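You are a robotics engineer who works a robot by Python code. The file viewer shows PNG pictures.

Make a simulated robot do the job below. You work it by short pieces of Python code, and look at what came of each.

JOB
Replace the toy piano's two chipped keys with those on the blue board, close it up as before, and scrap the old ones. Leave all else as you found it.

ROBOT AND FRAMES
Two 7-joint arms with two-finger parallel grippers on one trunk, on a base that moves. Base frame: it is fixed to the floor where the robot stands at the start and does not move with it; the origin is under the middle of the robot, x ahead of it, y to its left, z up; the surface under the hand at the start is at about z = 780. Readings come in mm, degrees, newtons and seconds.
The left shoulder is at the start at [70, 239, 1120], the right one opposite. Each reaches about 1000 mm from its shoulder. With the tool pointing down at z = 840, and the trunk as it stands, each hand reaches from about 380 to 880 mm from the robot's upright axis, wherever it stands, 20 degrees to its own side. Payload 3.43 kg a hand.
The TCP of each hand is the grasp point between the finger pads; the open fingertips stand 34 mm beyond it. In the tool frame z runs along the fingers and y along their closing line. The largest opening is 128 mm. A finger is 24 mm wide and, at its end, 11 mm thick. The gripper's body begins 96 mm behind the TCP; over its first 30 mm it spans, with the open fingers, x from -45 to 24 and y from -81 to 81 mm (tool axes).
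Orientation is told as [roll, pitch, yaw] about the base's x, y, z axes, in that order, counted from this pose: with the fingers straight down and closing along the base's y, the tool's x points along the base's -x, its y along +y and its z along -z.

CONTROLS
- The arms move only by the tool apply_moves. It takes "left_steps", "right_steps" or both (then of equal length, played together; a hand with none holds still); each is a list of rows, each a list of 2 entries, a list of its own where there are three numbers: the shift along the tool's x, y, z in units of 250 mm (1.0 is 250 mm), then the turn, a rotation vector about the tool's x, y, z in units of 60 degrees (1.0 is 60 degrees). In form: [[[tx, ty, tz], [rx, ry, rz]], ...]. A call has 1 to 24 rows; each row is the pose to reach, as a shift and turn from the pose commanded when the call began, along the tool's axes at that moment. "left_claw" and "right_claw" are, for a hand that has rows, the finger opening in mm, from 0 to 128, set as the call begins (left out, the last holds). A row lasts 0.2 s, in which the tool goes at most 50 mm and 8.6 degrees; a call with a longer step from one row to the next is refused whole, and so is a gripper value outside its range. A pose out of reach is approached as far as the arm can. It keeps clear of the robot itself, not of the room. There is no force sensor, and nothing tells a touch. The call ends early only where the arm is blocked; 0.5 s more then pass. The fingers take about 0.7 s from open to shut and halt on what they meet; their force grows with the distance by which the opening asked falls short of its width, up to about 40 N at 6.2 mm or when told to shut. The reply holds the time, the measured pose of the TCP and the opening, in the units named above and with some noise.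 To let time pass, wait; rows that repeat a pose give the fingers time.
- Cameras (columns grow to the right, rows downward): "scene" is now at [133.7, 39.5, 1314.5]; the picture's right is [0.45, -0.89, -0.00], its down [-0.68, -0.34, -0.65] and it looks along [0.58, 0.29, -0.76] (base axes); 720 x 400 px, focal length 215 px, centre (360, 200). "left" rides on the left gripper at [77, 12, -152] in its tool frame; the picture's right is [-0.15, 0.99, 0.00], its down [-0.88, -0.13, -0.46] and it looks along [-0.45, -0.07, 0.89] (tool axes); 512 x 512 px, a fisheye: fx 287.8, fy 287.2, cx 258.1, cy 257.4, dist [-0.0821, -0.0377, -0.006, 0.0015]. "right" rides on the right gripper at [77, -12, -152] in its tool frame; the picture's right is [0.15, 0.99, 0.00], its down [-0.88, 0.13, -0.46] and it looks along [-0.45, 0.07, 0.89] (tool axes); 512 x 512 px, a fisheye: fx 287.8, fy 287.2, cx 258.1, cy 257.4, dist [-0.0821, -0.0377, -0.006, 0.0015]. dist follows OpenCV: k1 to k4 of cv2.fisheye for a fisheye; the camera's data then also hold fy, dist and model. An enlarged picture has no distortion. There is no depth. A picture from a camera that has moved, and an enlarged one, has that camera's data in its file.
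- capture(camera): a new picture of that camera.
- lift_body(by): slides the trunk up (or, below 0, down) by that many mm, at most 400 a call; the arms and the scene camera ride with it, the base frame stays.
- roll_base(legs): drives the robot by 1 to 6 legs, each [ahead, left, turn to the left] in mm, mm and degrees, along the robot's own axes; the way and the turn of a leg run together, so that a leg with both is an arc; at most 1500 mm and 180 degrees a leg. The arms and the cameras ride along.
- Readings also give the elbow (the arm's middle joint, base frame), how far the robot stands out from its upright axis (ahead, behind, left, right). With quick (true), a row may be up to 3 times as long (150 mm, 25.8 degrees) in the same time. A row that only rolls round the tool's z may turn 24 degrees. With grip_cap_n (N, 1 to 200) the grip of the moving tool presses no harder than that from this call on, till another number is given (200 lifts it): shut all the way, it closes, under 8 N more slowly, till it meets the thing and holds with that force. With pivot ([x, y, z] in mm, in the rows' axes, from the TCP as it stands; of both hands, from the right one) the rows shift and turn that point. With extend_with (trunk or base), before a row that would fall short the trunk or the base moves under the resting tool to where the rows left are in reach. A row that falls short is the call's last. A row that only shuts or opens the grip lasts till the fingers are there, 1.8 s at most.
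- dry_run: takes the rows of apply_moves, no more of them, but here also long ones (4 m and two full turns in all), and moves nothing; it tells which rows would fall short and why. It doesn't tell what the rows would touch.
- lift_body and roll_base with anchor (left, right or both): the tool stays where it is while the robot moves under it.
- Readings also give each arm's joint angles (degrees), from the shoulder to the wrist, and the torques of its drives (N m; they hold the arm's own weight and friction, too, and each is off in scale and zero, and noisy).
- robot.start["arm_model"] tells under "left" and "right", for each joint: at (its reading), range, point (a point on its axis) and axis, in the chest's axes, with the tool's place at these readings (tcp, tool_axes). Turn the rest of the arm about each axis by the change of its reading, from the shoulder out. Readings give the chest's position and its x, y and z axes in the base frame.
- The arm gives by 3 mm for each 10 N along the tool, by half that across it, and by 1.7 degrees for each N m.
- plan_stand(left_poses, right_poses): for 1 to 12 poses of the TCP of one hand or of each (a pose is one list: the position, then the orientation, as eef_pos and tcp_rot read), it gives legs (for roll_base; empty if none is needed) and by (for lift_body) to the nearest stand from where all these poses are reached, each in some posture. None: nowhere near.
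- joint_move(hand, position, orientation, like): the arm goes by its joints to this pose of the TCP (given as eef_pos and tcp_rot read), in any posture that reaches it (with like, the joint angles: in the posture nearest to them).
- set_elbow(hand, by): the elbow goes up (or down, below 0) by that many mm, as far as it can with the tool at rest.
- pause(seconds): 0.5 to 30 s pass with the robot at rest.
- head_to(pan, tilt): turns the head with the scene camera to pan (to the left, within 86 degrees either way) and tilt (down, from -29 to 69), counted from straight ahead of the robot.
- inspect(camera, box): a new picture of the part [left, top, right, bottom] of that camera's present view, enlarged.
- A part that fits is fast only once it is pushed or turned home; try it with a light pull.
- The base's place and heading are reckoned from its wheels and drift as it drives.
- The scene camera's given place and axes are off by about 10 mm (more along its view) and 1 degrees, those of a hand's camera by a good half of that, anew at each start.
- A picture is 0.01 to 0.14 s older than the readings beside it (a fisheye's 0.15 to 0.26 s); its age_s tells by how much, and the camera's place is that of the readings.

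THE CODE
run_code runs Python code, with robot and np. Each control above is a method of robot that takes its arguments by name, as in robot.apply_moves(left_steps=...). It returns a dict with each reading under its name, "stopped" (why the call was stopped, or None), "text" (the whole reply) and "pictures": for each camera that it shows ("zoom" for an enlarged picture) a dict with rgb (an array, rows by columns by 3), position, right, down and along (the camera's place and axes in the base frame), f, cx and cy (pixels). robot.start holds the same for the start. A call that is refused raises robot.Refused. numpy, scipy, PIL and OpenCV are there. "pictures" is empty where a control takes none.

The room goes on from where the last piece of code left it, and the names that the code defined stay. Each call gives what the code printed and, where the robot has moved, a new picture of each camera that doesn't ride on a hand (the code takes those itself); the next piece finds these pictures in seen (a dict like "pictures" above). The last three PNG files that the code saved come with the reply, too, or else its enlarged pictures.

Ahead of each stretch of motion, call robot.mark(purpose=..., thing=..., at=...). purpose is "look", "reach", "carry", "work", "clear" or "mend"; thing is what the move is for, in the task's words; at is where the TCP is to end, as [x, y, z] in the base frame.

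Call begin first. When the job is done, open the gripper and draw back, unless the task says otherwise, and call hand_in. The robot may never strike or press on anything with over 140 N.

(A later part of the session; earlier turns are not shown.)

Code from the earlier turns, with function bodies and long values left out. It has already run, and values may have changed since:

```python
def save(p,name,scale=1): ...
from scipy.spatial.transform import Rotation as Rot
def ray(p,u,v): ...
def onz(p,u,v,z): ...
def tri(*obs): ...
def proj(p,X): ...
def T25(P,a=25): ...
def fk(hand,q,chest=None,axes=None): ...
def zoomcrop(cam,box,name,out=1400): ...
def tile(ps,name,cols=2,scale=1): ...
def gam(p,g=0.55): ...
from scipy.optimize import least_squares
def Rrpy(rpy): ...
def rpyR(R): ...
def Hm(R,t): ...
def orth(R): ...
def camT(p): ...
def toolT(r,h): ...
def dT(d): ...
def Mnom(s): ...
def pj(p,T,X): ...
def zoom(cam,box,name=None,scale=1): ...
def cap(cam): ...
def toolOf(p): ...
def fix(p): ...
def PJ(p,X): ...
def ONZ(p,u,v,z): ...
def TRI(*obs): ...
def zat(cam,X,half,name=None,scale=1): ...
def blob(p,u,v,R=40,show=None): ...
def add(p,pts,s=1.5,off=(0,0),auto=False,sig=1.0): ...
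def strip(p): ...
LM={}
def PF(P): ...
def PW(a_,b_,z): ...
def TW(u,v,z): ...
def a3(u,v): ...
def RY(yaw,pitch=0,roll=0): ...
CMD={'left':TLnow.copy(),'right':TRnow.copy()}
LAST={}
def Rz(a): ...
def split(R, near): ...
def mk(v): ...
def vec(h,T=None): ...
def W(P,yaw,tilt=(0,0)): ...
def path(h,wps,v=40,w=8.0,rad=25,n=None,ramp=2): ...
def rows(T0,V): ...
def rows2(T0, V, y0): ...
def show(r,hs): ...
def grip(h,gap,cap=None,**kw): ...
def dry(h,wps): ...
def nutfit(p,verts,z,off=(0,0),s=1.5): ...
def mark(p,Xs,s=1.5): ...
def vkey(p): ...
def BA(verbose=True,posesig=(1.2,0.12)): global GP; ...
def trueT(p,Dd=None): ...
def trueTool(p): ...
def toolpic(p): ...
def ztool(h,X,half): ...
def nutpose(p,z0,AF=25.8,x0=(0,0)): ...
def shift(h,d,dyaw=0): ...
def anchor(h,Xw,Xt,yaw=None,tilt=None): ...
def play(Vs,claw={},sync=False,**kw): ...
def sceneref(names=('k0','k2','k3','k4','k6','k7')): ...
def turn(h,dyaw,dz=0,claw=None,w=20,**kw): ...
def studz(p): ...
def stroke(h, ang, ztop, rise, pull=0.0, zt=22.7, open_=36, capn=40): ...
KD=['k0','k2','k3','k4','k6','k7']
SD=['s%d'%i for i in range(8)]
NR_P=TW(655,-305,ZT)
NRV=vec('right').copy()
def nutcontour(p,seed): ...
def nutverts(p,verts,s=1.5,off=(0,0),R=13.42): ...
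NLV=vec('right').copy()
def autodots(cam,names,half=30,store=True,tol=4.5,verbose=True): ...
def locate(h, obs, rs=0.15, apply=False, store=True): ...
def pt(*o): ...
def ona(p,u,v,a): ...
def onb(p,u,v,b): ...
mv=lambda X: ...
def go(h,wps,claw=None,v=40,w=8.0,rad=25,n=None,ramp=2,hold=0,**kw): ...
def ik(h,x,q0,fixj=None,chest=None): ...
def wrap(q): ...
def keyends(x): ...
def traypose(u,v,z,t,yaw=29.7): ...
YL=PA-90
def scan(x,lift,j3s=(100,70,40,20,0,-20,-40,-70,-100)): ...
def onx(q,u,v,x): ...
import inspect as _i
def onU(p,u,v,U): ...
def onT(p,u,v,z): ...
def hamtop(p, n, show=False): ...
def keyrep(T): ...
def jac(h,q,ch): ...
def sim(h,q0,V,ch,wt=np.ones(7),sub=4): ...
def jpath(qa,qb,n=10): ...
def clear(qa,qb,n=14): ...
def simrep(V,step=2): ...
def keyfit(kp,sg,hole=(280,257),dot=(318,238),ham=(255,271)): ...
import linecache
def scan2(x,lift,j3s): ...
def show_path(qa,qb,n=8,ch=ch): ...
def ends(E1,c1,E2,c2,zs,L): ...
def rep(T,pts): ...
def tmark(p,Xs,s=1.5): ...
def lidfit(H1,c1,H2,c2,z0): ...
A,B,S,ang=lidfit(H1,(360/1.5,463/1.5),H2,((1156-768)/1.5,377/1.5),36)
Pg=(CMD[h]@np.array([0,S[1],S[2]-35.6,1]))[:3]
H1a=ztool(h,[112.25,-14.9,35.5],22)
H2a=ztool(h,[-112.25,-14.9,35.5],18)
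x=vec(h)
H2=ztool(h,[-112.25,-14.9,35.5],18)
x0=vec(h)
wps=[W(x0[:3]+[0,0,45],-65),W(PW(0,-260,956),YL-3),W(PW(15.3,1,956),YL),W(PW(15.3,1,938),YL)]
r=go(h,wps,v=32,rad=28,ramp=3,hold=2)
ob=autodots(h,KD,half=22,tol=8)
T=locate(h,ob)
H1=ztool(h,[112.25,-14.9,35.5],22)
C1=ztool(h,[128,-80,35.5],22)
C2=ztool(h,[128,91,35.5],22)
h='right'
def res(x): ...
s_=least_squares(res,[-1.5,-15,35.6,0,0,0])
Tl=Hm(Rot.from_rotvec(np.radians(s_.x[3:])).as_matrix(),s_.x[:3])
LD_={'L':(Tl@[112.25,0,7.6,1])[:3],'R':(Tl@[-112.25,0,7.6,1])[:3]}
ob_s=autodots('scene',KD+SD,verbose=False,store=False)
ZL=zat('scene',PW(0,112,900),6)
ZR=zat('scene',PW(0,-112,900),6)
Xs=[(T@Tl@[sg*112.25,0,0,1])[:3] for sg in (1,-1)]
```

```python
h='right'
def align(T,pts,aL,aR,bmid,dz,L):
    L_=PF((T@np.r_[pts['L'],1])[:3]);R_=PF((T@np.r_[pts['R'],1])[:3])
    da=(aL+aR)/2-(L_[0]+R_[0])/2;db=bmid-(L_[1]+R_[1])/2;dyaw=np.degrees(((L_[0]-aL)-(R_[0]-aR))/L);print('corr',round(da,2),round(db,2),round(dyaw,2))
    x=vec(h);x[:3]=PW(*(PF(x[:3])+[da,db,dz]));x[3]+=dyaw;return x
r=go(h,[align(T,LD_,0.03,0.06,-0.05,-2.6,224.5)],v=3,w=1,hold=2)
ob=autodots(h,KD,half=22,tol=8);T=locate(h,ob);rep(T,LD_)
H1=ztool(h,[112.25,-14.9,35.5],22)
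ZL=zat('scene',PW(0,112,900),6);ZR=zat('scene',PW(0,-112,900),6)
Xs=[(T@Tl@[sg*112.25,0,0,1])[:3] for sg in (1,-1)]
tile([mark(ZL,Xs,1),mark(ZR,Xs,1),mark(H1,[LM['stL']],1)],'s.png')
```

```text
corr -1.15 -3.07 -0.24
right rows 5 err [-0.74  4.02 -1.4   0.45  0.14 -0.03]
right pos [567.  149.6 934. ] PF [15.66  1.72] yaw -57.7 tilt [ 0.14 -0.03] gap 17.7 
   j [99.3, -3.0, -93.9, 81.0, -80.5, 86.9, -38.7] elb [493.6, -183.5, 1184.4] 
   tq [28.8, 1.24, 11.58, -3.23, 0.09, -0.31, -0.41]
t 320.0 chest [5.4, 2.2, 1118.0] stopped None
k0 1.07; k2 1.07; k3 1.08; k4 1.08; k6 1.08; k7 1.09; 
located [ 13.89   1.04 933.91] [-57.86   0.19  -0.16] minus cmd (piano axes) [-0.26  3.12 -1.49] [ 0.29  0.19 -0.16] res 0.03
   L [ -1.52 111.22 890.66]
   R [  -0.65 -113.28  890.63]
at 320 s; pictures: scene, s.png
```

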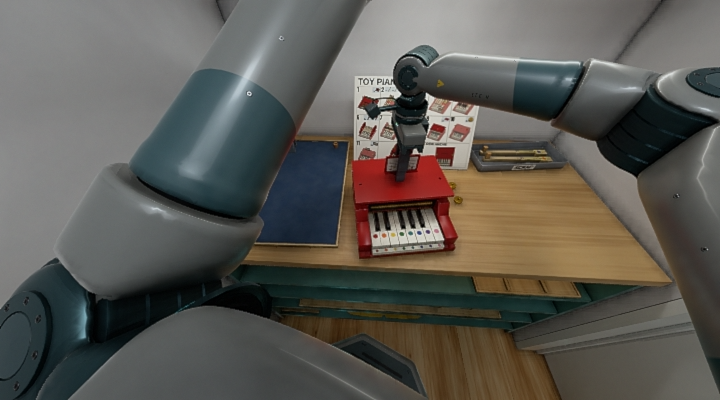

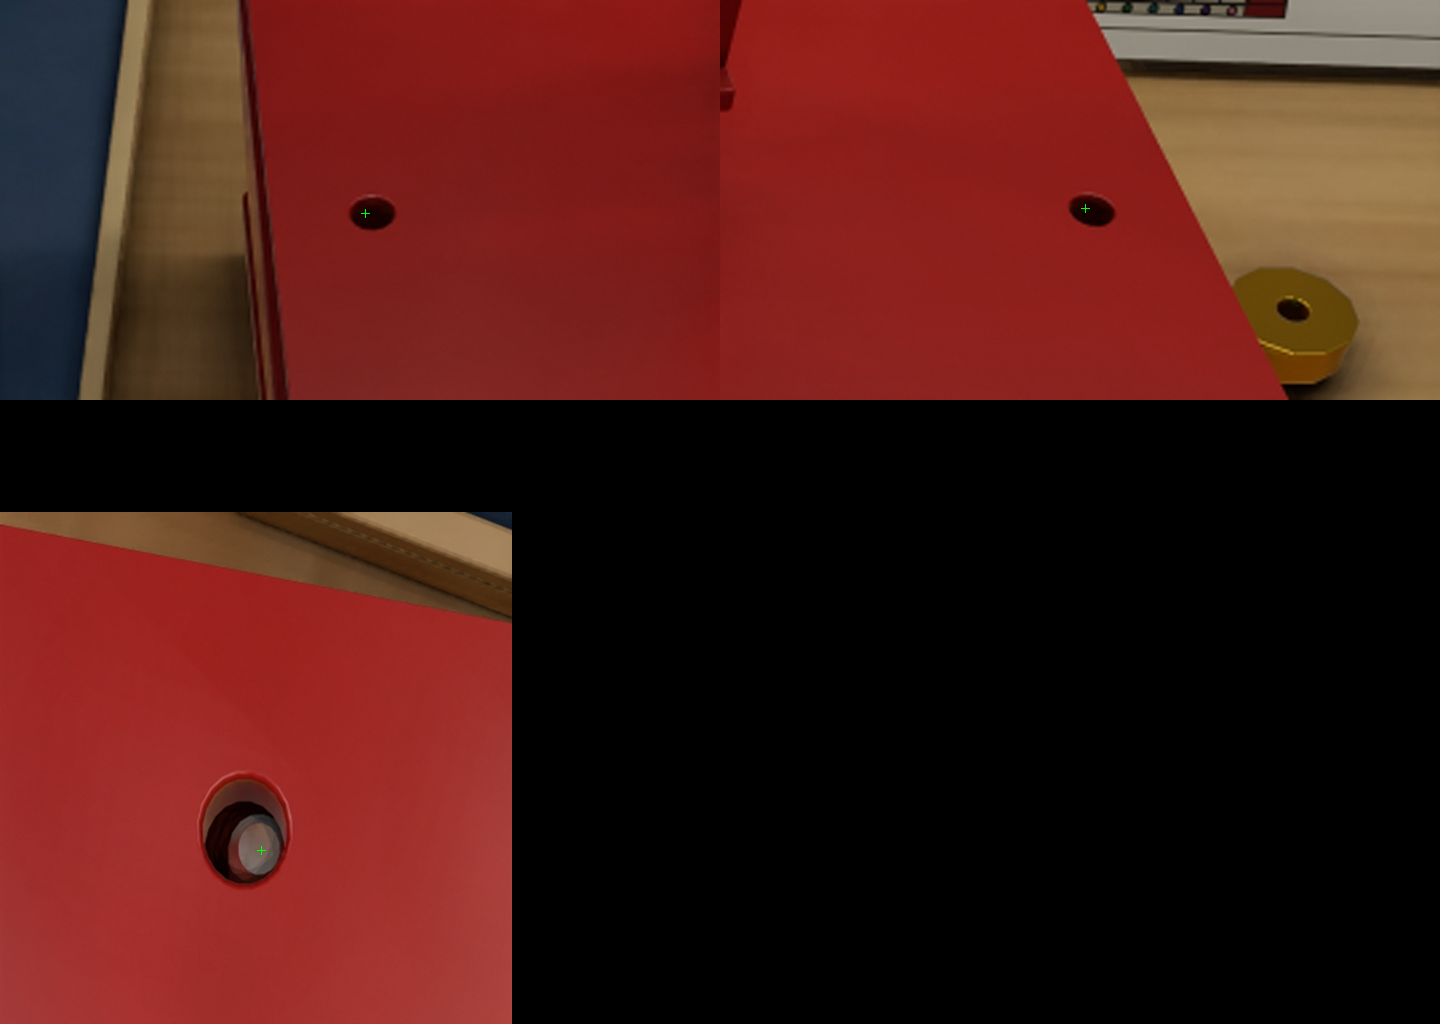

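```python
h='right'
x=align(T,LD_,-0.15,-0.05,-0.05,-3.2,224.5)
r=go(h,[x],v=2,w=1,hold=2)
ob=autodots(h,KD,half=22,tol=8);T=locate(h,ob);rep(T,LD_)
H1=ztool(h,[112.25,-14.9,35.5],22);print(sceneref().mean(0))
ZL=zat('scene',PW(0,112,900),6);ZR=zat('scene',PW(0,-112,900),6)
Xs=[(T@Tl@[sg*112.25,0,0,1])[:3] for sg in (1,-1)]
tile([mark(ZL,Xs,1),mark(ZR,Xs,1),mark(H1,[LM['stL']],1)],'s.png')
```

```text
corr 0.98 0.98 -0.2
right rows 6 err [-0.75  3.36 -2.3   0.65  0.14 -0.03]
right pos [567.3 150.3 929.9] PF [16.28  2.15] yaw -57.7 tilt [ 0.14 -0.03] gap 17.7 
   j [99.0, -3.3, -94.1, 80.7, -80.7, 86.8, -38.7] elb [491.7, -181.5, 1183.4] 
   tq [28.28, 0.64, 11.72, -3.44, 0.03, -0.39, -0.37]
t 321.2 chest [5.4, 2.3, 1118.0] stopped None
k0 1.08; k2 1.08; k3 1.08; k4 1.08; k6 1.08; k7 1.09; 
located [ 14.35   1.79 930.62] [-57.84   0.12  -0.14] minus cmd (piano axes) [-0.78  2.88 -1.58] [ 0.51  0.12 -0.14] res 0.04
   L [ -1.14 111.92 887.28]
   R [  -0.17 -112.58  887.45]
[0.04 0.03]
at 321 s; pictures: scene, s.png
```

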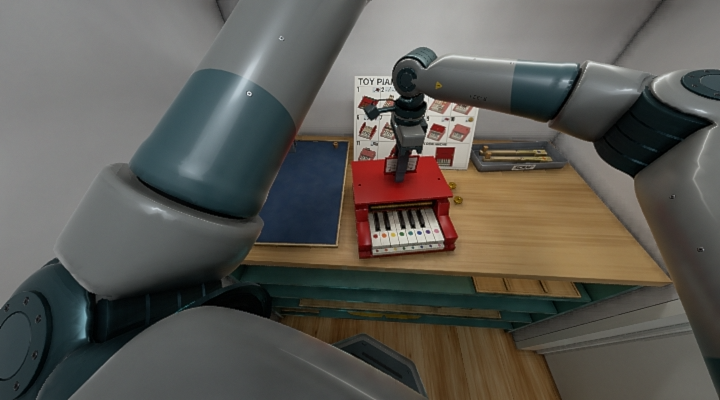

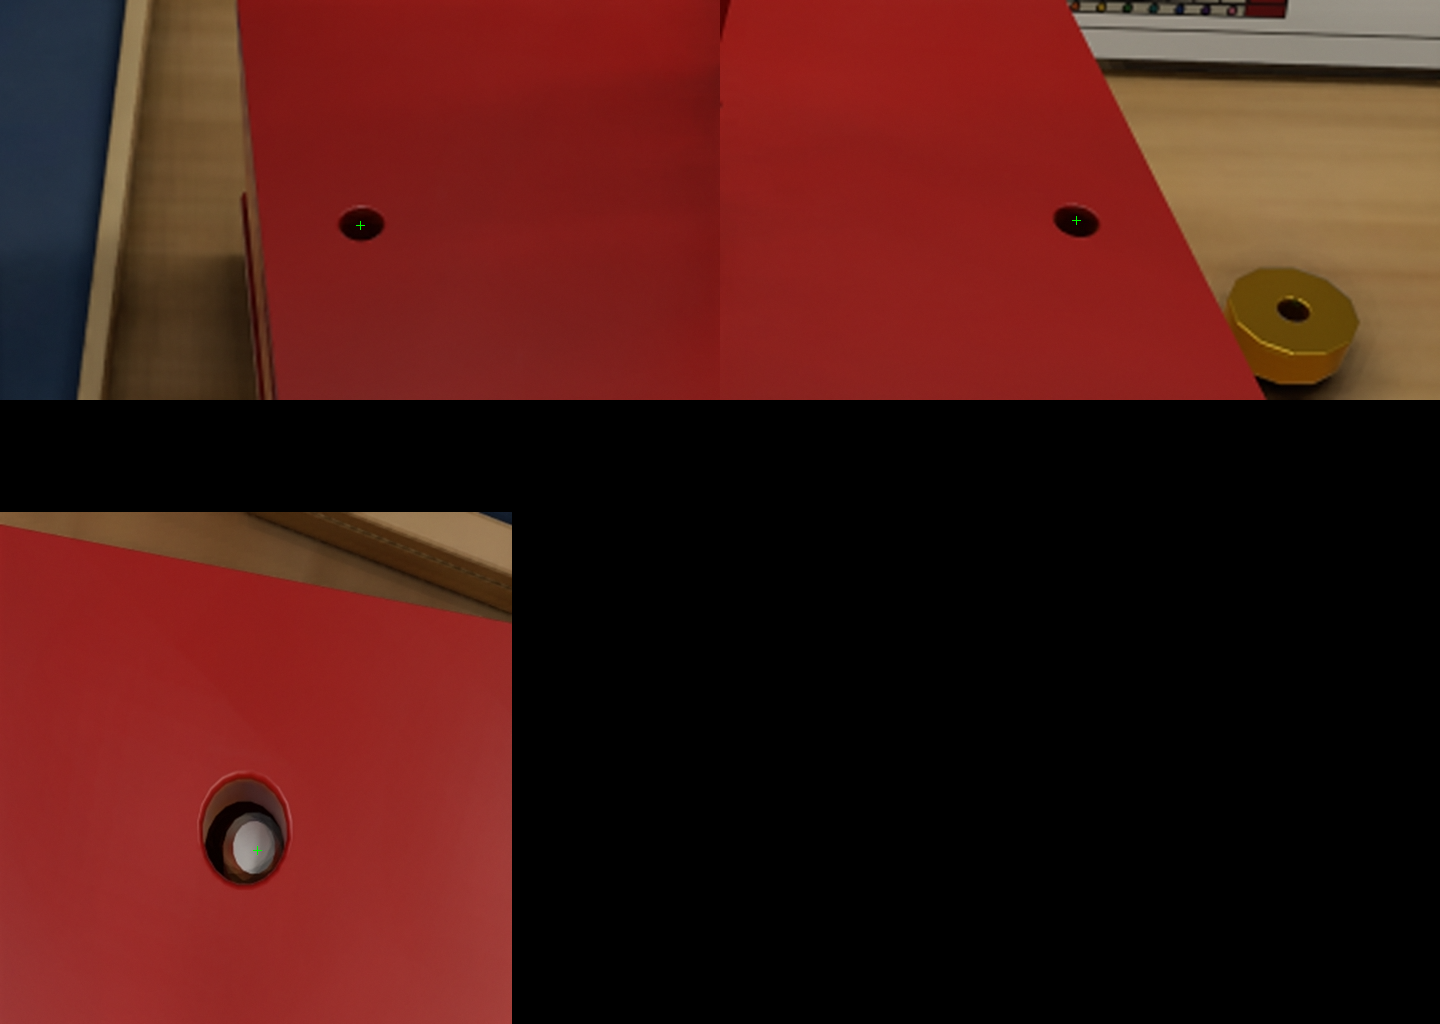

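```python
h='right'
x=vec(h);p_=PF(x[:3]);x1=x.copy();x1[:3]=PW(*(p_+[0.4,0.3,-1.0]));x2=x.copy();x2[:3]=PW(*(p_+[0.4,0.3,-8.5]))
r=go(h,[x1,x2],v=2.5,w=1,rad=1,hold=2)
ob=autodots(h,KD,half=22,tol=8);T=locate(h,ob);rep(T,LD_)
H1=ztool(h,[112.25,-14.9,35.5],22);print(sceneref().mean(0))
ZL=zat('scene',PW(0,112,890),6);ZR=zat('scene',PW(0,-112,890),6)
Xs=[(T@Tl@[sg*112.25,0,0,1])[:3] for sg in (1,-1)]
tile([mark(ZL,Xs,1),mark(ZR,Xs,1),mark(H1,[LM['stL']],1)],'s.png')
```

```text
right rows 8 err [-1.63  1.99 -0.8   0.65  0.14 -0.03]
right pos [566.6 149.4 922.9] PF [15.21  1.76] yaw -57.7 tilt [ 0.14 -0.03] gap 17.7 
   j [98.4, -3.2, -94.5, 81.0, -81.2, 86.2, -38.6] elb [492.3, -184.8, 1178.4] 
   tq [28.35, 1.19, 11.25, -3.46, -0.06, -0.2, -0.35]
t 322.9 chest [5.3, 2.4, 1118.0] stopped None
k0 1.08; k2 1.08; k3 1.08; k4 1.08; k6 1.08; k7 1.09; 
located [ 14.67   1.01 922.03] [-57.87   0.18  -0.02] minus cmd (piano axes) [-0.86  1.8  -1.67] [ 0.48  0.18 -0.02] res 0.02
   L [ -0.81 111.24 878.94]
   R [   0.02 -113.26  878.65]
[0.01 0.01]
at 323 s; pictures: scene, s.png
```

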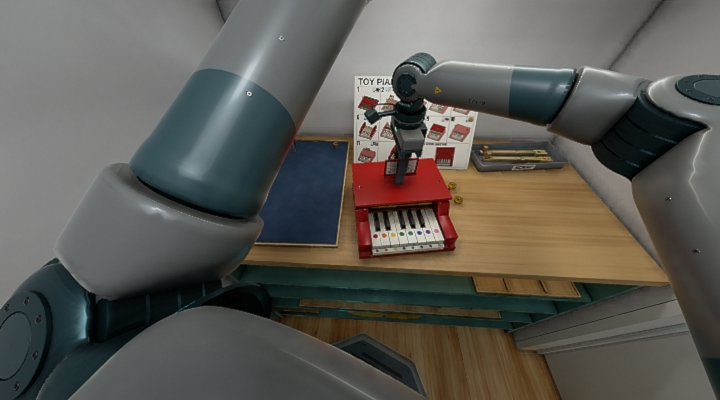

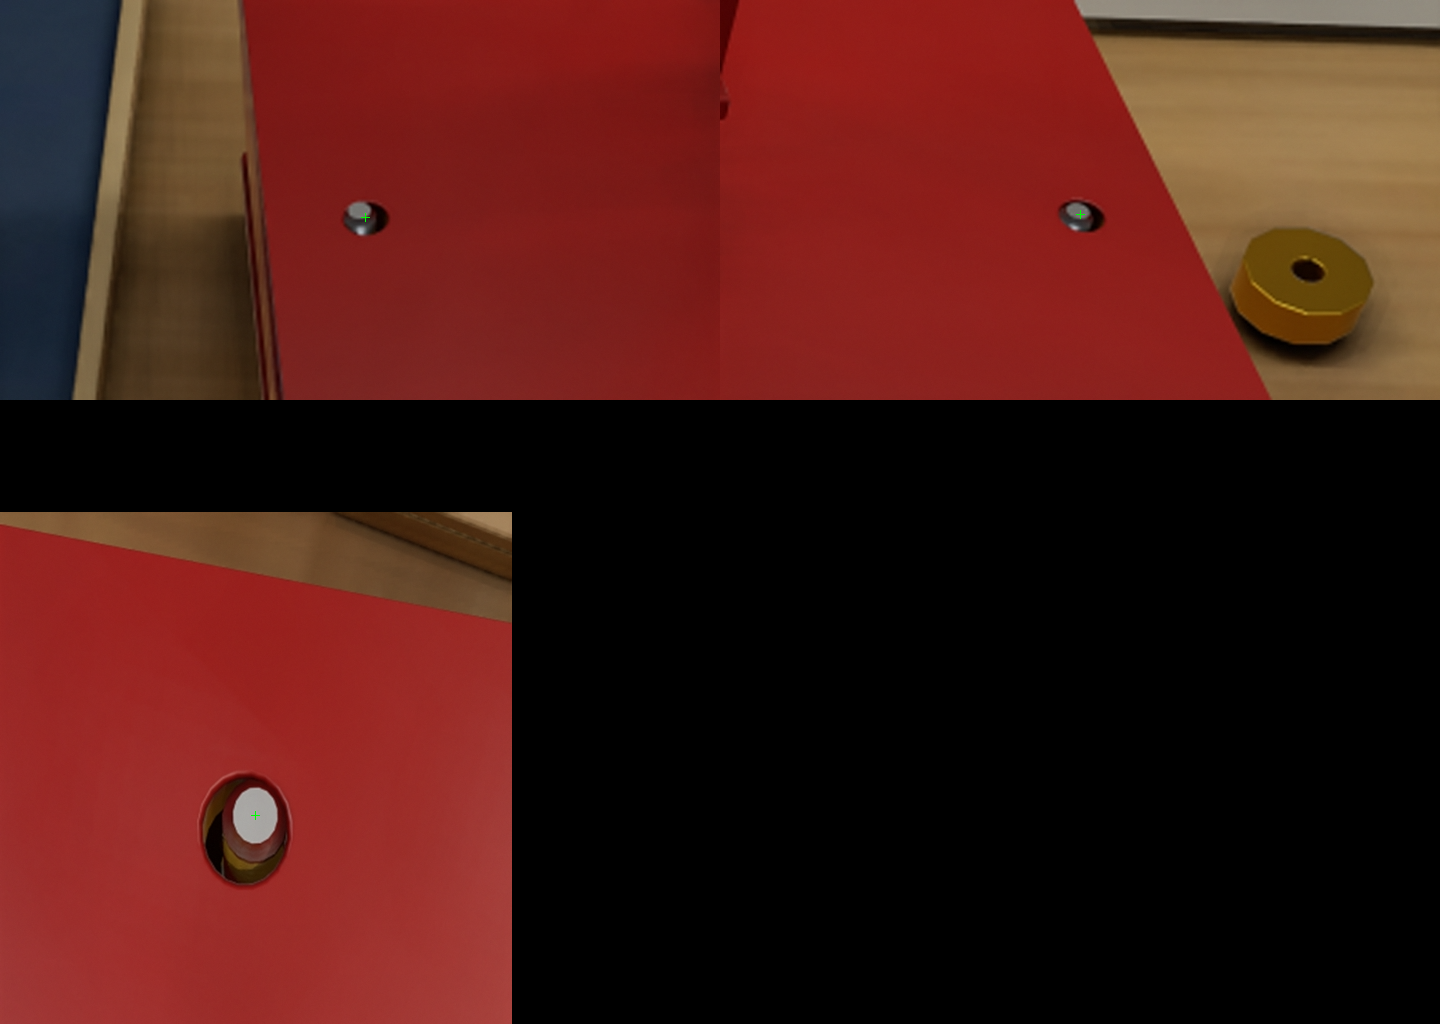

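```python
h='right'
x=vec(h);p_=PF(x[:3]);x1=x.copy();x1[:3]=PW(*(p_+[0.4,0.8,-2.5]));x2=x.copy();x2[:3]=PW(*(p_+[0.4,0.9,-10.7]))
r=go(h,[x1,x2],v=3,w=1,rad=1,hold=2)
ob=autodots(h,KD,half=22,tol=8);T=locate(h,ob);rep(T,LD_)
if T[2,3]<912.8:
    robot.mark(purpose='clear',thing='lid, seated',at=[float(v) for v in PW(15,-112,965)])
    r=grip(h,42,quiet=True)
print(sceneref().mean(0))
Zs=zoomcrop('scene',[340,145,470,220],'s.png')
print(NRV,NLV,LM['nR'],LM['nL'])
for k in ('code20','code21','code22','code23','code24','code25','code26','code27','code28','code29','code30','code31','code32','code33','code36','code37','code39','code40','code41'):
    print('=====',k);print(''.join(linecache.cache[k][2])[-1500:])
```

```text
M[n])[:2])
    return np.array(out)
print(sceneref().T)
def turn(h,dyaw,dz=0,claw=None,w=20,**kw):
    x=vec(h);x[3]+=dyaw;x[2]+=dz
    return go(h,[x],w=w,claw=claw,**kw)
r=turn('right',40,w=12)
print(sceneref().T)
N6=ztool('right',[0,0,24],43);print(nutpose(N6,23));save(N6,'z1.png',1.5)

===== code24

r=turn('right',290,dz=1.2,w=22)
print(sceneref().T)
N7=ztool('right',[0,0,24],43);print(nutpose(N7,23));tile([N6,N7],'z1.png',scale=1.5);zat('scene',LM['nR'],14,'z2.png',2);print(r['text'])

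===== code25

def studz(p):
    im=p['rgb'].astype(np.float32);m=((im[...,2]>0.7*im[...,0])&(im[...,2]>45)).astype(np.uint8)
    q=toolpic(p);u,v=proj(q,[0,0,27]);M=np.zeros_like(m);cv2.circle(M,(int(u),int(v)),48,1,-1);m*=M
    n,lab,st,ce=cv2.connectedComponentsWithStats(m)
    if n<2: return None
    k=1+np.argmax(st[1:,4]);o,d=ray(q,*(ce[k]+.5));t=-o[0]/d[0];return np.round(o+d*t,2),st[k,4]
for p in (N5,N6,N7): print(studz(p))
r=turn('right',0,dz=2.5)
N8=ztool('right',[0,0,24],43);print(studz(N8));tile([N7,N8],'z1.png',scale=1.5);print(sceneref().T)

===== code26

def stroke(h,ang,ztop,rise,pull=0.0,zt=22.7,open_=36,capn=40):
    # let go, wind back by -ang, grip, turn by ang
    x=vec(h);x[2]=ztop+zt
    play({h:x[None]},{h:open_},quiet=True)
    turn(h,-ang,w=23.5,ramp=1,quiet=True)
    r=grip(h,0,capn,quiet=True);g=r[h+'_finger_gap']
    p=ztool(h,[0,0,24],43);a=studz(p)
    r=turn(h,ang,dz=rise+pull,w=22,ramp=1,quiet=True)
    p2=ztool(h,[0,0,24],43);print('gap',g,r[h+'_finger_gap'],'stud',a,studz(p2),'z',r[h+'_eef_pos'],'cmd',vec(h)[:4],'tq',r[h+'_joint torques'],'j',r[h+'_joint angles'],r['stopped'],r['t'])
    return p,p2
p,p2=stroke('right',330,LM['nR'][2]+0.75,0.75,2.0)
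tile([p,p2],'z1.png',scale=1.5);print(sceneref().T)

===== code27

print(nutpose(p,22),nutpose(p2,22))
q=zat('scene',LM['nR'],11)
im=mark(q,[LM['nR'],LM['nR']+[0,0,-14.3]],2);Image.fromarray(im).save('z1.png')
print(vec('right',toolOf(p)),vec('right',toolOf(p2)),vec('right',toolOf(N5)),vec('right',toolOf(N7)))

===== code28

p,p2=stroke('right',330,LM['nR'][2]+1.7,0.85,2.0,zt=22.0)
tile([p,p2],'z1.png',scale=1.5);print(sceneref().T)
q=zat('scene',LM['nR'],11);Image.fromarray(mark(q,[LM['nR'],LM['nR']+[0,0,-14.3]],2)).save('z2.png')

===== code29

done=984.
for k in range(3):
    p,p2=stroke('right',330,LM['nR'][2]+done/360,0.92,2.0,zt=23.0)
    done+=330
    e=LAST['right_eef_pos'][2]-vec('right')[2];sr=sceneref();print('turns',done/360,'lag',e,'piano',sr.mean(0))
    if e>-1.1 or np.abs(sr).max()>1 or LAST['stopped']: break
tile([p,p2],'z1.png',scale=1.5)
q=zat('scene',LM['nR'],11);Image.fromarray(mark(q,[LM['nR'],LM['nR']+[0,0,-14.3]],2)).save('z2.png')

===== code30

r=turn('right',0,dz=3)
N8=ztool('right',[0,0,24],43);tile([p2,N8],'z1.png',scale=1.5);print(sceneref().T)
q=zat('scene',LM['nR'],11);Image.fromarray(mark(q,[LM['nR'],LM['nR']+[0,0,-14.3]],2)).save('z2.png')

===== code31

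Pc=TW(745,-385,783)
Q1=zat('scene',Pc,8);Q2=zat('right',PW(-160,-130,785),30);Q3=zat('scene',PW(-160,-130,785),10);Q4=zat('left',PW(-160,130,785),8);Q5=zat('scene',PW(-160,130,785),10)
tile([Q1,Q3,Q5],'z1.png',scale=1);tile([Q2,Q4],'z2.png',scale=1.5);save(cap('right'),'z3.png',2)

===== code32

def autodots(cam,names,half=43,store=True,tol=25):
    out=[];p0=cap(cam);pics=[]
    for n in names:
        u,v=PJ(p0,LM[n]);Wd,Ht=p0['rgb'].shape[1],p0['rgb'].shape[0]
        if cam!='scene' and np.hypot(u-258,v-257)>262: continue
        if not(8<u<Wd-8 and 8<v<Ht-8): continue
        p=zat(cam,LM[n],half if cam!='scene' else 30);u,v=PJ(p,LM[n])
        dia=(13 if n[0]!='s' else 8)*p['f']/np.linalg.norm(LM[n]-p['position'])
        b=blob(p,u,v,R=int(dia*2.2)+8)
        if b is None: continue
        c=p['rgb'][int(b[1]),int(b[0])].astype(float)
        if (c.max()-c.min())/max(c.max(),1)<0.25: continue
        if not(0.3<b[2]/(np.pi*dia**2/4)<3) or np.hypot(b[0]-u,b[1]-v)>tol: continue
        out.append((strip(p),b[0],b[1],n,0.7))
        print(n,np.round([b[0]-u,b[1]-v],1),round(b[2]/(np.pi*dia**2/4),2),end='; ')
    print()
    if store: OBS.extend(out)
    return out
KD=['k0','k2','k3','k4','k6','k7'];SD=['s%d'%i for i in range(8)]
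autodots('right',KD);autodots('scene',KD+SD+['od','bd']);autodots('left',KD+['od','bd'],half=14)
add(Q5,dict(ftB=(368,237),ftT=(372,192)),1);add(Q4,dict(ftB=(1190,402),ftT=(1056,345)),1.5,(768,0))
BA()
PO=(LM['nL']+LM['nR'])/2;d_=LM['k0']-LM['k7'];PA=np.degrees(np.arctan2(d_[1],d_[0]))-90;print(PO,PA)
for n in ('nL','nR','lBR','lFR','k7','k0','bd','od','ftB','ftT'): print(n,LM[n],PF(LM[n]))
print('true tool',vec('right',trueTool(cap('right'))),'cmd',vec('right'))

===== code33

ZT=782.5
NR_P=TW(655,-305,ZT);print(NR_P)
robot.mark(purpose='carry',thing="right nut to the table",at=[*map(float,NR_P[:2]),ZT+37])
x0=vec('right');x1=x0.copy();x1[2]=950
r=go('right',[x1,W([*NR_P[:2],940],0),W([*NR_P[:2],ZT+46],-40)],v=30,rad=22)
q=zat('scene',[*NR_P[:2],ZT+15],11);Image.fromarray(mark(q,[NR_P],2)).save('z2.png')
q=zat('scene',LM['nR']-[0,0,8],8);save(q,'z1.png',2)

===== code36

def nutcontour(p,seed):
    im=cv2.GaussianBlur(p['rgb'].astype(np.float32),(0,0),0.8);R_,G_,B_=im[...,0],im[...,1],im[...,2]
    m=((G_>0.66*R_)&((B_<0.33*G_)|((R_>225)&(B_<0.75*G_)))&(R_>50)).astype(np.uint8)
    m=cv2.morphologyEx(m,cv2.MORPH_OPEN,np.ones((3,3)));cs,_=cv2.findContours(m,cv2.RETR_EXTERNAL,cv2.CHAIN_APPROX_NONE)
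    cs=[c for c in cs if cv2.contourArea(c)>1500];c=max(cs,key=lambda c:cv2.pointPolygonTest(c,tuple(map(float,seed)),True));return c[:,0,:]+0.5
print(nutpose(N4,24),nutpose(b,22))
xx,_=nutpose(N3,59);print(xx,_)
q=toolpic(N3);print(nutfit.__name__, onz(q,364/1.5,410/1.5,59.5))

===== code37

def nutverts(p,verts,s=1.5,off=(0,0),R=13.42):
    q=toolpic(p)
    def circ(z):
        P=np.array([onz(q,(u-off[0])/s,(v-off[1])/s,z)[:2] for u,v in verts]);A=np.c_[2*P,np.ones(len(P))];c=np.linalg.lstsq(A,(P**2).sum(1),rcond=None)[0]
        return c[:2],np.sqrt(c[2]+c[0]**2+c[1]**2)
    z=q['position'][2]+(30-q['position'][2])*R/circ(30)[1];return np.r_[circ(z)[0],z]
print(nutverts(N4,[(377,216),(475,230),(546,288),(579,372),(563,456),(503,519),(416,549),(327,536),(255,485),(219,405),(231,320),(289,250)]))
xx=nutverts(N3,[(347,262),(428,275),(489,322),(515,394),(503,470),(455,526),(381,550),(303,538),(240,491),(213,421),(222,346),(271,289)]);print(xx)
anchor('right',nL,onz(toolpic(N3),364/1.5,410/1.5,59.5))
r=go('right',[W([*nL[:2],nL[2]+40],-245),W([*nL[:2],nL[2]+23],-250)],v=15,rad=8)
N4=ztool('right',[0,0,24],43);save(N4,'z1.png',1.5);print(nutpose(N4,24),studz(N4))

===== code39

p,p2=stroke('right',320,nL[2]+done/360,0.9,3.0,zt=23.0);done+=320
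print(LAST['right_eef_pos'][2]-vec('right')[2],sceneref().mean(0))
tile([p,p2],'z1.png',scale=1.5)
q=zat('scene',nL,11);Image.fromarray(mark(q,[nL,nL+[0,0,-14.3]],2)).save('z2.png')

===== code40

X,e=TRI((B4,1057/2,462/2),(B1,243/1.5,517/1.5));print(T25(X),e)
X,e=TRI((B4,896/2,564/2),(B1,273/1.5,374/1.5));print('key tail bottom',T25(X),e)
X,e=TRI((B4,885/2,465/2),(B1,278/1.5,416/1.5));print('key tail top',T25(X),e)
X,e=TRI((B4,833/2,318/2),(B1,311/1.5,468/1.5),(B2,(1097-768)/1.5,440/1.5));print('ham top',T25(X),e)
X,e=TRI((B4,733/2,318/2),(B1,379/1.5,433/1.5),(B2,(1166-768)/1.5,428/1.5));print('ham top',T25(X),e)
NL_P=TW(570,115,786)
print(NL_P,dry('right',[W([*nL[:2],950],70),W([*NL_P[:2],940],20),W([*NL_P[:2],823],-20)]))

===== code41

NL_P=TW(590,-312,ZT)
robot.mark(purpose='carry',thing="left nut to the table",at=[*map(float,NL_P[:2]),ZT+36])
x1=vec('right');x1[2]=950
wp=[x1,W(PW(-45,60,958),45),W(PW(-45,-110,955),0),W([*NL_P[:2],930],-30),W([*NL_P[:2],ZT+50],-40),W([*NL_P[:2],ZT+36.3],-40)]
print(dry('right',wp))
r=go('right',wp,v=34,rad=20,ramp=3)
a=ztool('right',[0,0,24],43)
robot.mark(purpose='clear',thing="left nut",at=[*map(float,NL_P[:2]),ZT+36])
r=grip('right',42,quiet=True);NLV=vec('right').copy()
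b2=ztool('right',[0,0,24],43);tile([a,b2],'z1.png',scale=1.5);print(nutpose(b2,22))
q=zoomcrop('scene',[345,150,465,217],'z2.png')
at 326 s; pictures: scene, s.png
```

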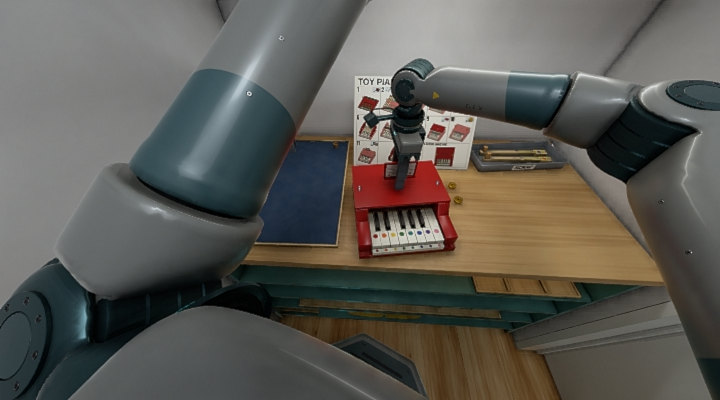

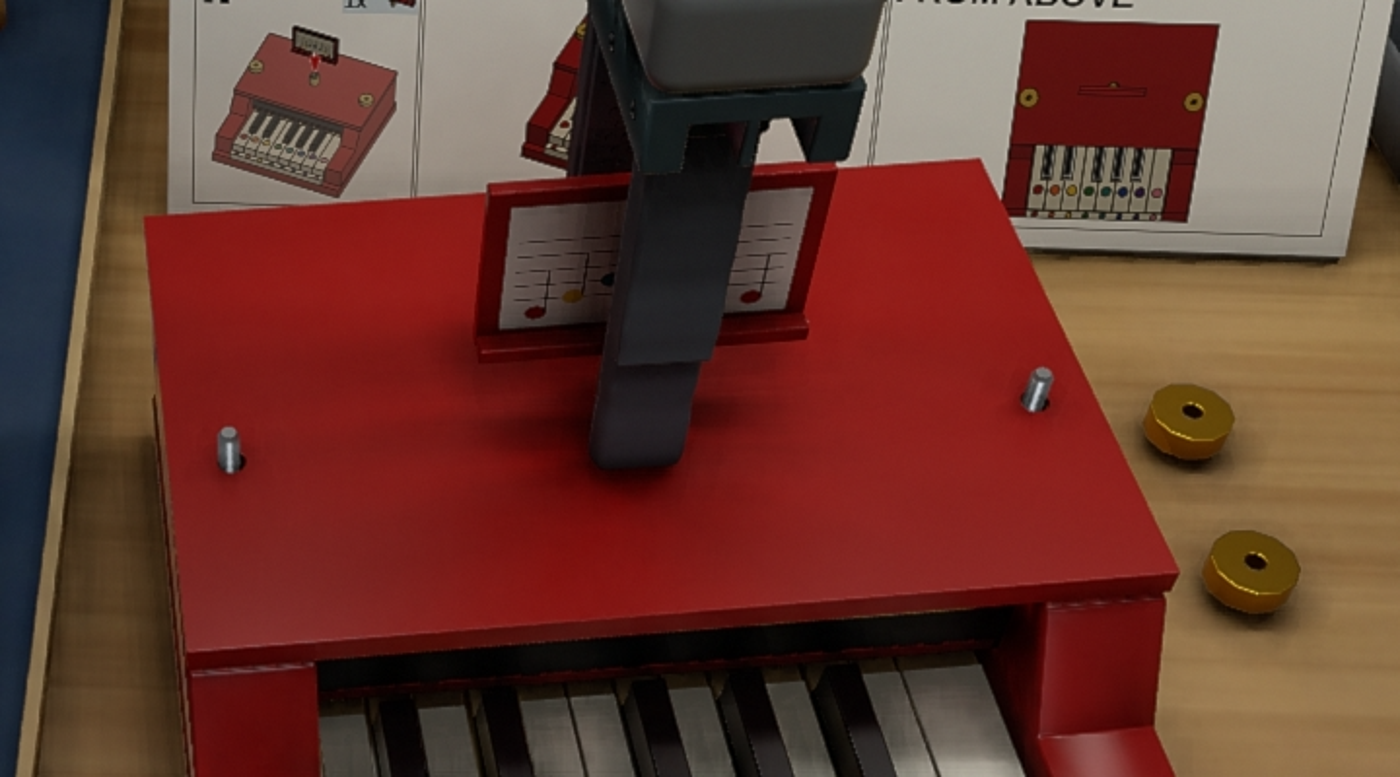

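```python
h='right'
print(LAST['right_finger_gap'],LAST['right_eef_pos'],LAST['right_joint angles'],PF(T[:3,3]),vec(h))
print(NRV,NLV,PF(LM['nR']),PF(LM['nL']))
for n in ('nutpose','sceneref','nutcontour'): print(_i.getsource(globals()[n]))
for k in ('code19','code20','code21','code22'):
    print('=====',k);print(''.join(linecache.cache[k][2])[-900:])
ob=autodots(h,KD,half=22,tol=8);T=locate(h,ob)
C1=zat(h,LM['lFL'],22);C2=zat(h,LM['lBL'],22);H1=zat(h,LM['stL'],22)
tile([mark(C1,[LM['lFL']]),mark(C2,[LM['lBL']]),mark(H1,[LM['stL'],PW(0,112.2,876.2)])],'k.png')
```

```text
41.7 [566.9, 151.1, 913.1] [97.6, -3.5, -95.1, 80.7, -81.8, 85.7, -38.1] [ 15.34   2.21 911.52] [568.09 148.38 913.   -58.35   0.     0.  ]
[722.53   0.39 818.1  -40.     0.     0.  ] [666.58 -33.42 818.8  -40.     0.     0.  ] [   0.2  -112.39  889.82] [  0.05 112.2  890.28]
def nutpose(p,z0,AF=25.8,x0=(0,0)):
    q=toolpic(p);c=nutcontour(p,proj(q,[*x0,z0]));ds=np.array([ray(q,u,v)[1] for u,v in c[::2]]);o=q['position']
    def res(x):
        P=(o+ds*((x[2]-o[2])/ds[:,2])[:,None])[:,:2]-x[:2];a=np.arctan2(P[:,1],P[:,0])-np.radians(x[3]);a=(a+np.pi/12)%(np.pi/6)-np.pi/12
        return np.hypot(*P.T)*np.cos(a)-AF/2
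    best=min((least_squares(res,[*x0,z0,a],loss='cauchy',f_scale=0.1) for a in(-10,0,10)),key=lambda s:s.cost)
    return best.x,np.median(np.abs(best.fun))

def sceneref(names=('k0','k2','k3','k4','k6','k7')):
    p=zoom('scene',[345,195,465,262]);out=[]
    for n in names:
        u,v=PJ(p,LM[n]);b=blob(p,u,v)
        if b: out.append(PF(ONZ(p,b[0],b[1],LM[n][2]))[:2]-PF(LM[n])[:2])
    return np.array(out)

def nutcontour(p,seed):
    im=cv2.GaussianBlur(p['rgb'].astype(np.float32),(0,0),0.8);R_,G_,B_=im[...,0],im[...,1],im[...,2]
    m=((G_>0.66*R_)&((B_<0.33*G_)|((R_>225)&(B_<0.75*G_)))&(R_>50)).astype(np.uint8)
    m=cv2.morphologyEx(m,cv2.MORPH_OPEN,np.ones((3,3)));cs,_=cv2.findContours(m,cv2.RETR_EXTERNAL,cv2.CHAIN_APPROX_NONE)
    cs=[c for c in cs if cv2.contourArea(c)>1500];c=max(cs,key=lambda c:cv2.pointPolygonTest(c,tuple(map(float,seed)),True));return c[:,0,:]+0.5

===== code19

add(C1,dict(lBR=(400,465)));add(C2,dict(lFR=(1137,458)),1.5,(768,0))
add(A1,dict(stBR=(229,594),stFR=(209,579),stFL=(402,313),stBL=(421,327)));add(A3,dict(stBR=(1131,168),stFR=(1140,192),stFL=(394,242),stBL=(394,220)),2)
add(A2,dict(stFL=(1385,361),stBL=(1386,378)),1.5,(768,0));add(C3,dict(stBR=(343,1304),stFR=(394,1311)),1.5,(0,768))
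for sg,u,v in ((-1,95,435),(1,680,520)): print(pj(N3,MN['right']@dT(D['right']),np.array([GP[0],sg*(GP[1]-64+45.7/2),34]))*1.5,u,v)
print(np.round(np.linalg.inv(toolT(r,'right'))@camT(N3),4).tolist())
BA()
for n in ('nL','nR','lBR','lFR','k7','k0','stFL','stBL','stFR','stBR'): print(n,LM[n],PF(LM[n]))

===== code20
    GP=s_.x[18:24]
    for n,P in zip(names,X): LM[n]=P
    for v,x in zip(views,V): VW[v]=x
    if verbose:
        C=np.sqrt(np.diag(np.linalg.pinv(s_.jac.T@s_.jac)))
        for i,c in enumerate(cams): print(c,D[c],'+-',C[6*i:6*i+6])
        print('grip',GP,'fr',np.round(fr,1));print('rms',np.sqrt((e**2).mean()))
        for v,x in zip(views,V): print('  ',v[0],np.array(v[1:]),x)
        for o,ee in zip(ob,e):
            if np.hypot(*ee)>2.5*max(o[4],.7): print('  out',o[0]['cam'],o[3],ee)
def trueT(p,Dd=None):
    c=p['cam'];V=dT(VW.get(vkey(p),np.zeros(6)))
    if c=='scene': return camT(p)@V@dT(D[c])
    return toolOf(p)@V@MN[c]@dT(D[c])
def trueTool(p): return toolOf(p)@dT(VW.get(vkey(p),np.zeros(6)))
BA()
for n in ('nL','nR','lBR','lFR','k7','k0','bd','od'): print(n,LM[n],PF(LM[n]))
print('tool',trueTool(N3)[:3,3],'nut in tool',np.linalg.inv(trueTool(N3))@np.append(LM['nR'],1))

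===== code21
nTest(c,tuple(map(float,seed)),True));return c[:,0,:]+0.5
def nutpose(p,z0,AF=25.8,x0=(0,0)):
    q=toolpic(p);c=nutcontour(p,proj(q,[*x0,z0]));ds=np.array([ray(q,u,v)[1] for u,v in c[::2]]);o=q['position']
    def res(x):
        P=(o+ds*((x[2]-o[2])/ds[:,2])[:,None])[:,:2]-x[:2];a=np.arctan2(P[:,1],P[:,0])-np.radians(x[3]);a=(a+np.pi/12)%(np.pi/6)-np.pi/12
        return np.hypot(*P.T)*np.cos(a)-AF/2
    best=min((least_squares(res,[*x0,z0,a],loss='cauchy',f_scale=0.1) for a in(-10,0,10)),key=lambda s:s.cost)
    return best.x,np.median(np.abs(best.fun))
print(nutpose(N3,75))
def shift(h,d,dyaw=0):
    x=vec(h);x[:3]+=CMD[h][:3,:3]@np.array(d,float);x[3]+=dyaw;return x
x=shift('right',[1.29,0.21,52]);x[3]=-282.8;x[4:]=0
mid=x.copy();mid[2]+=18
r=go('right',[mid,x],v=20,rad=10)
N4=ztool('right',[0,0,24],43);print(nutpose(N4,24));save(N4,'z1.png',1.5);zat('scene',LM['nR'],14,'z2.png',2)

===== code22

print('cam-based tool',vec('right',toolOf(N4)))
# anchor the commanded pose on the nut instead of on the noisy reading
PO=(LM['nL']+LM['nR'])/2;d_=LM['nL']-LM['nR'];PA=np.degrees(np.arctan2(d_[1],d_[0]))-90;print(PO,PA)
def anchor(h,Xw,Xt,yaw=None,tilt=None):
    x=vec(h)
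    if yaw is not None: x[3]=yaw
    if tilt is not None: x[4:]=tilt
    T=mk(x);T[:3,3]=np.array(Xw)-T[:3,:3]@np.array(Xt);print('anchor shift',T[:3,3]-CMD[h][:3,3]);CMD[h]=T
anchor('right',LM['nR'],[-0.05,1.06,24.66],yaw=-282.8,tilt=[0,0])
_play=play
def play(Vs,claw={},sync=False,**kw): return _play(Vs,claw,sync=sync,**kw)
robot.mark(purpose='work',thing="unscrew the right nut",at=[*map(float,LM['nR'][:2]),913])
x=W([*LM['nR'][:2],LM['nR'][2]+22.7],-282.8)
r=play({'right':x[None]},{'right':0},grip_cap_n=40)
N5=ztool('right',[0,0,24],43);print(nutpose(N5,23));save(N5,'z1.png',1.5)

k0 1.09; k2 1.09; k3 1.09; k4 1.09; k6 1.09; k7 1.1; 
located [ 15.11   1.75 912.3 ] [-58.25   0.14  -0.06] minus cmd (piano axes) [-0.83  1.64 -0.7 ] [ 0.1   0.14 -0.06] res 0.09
at 326 s; pictures: k.png
```

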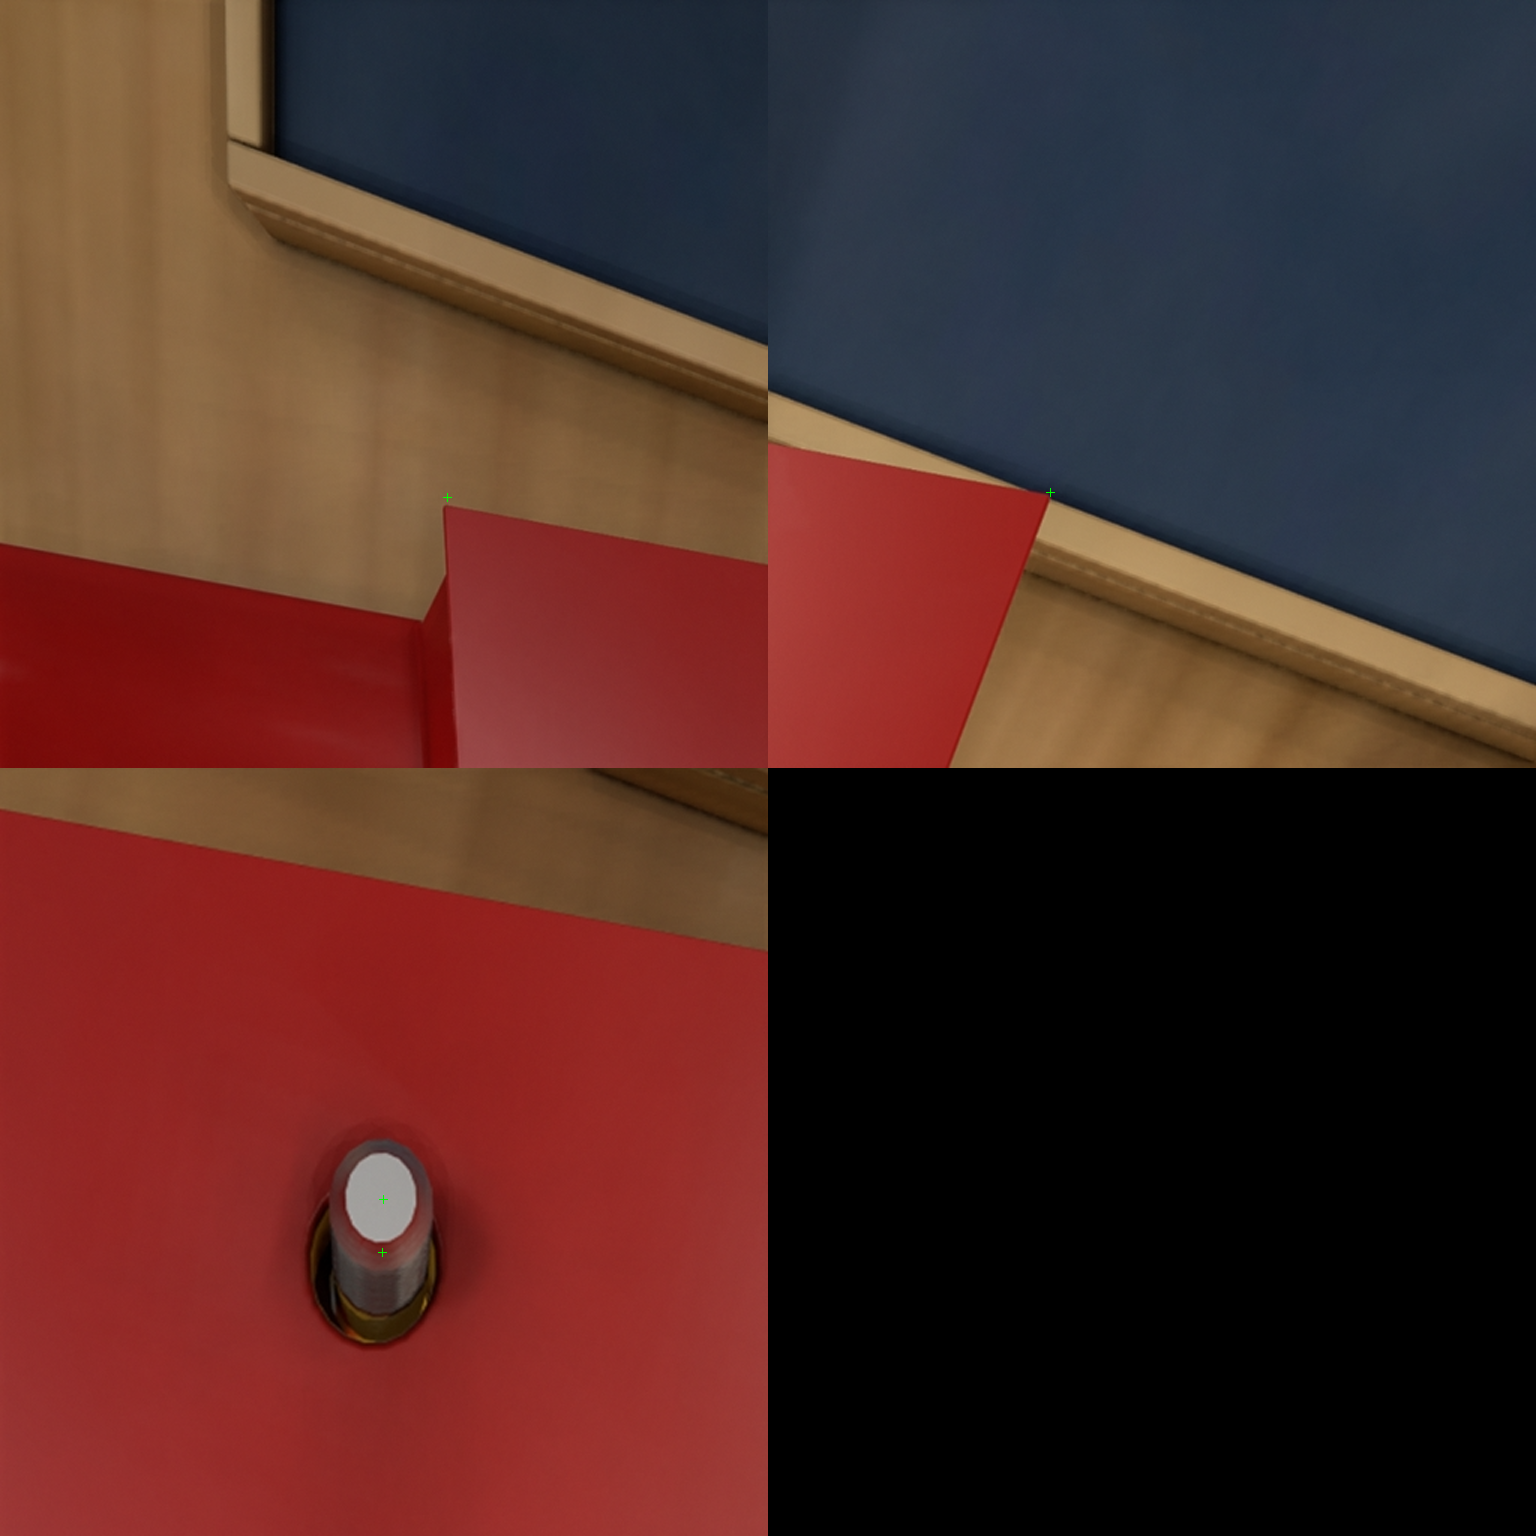

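```python
h='right'
CMD[h][:3,3]=T[:3,3]
robot.mark(purpose='reach',thing='right nut on the table',at=[float(v) for v in NRV[:3]])
x0=vec(h)
wps=[W(PW(15,-5,934),YL),W(PW(17,-120,945),YL),W([*NR_P[:2],925],-20),W([*NR_P[:2],848],20)]
V=path(h,wps,v=36,w=8.3,rad=18,ramp=2);V=np.vstack([V,V[-1:],V[-1:]])
for x in V: print(PF(x[:3]).round(),x[3].round(),end='; ')
Q=sim(h,np.array(LAST['right_joint angles']),np.vstack([x0,V]),LAST['chest position'],sub=2);print(Q.min(0).round(),Q.max(0).round())
r=play({h:V},{})
N3=ztool(h,[0,0,52],36);save(N3,'k.png',1.5);print(nutpose(N3,52));save(cap(h),'r.png',2)
```

```text
[ 15.  -3. 926.] -58.0; [ 15. -27. 936.] -58.0; [ 16. -63. 940.] -58.0; [ 17. -98. 943.] -58.0; [  23. -130.  942.] -53.0; [  34. -150.  938.] -45.0; [  45. -168.  934.] -37.0; [  56. -187.  930.] -29.0; [  65. -202.  923.] -21.0; [  68. -207.  911.] -13.0; [  68. -207.  895.] -4.0; [  68. -207.  879.] 4.0; [  68. -207.  864.] 12.0; [  68. -207.  853.] 17.0; [  68. -207.  848.] 20.0; [  68. -207.  848.] 20.0; [  68. -207.  848.] 20.0; [  90.   -3.  -95.   61.  -88.   85. -145.] [ 99.   8. -94.  81. -80.  90. -39.]
right rows 17 err [ 0.57 -0.39 -0.6   0.1  -0.09 -0.03]
right pos [723.1   0.  847.4] PF [  68.46 -207.95] yaw 20.1 tilt [-0.09 -0.03] gap 41.7 
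   j [89.9, 6.5, -95.5, 61.7, -87.8, 84.9, -145.1] elb [498.4, -255.0, 1113.4] 
   tq [31.75, -0.67, 9.86, -1.99, 0.07, -0.33, -0.41]
t 329.2 chest [6.0, 0.9, 1119.1] stopped None
(array([  84.74,   -6.63, -145.21,    7.82]), np.float64(3.552713678800501e-15))
at 329 s; pictures: scene, k.png, r.png
```

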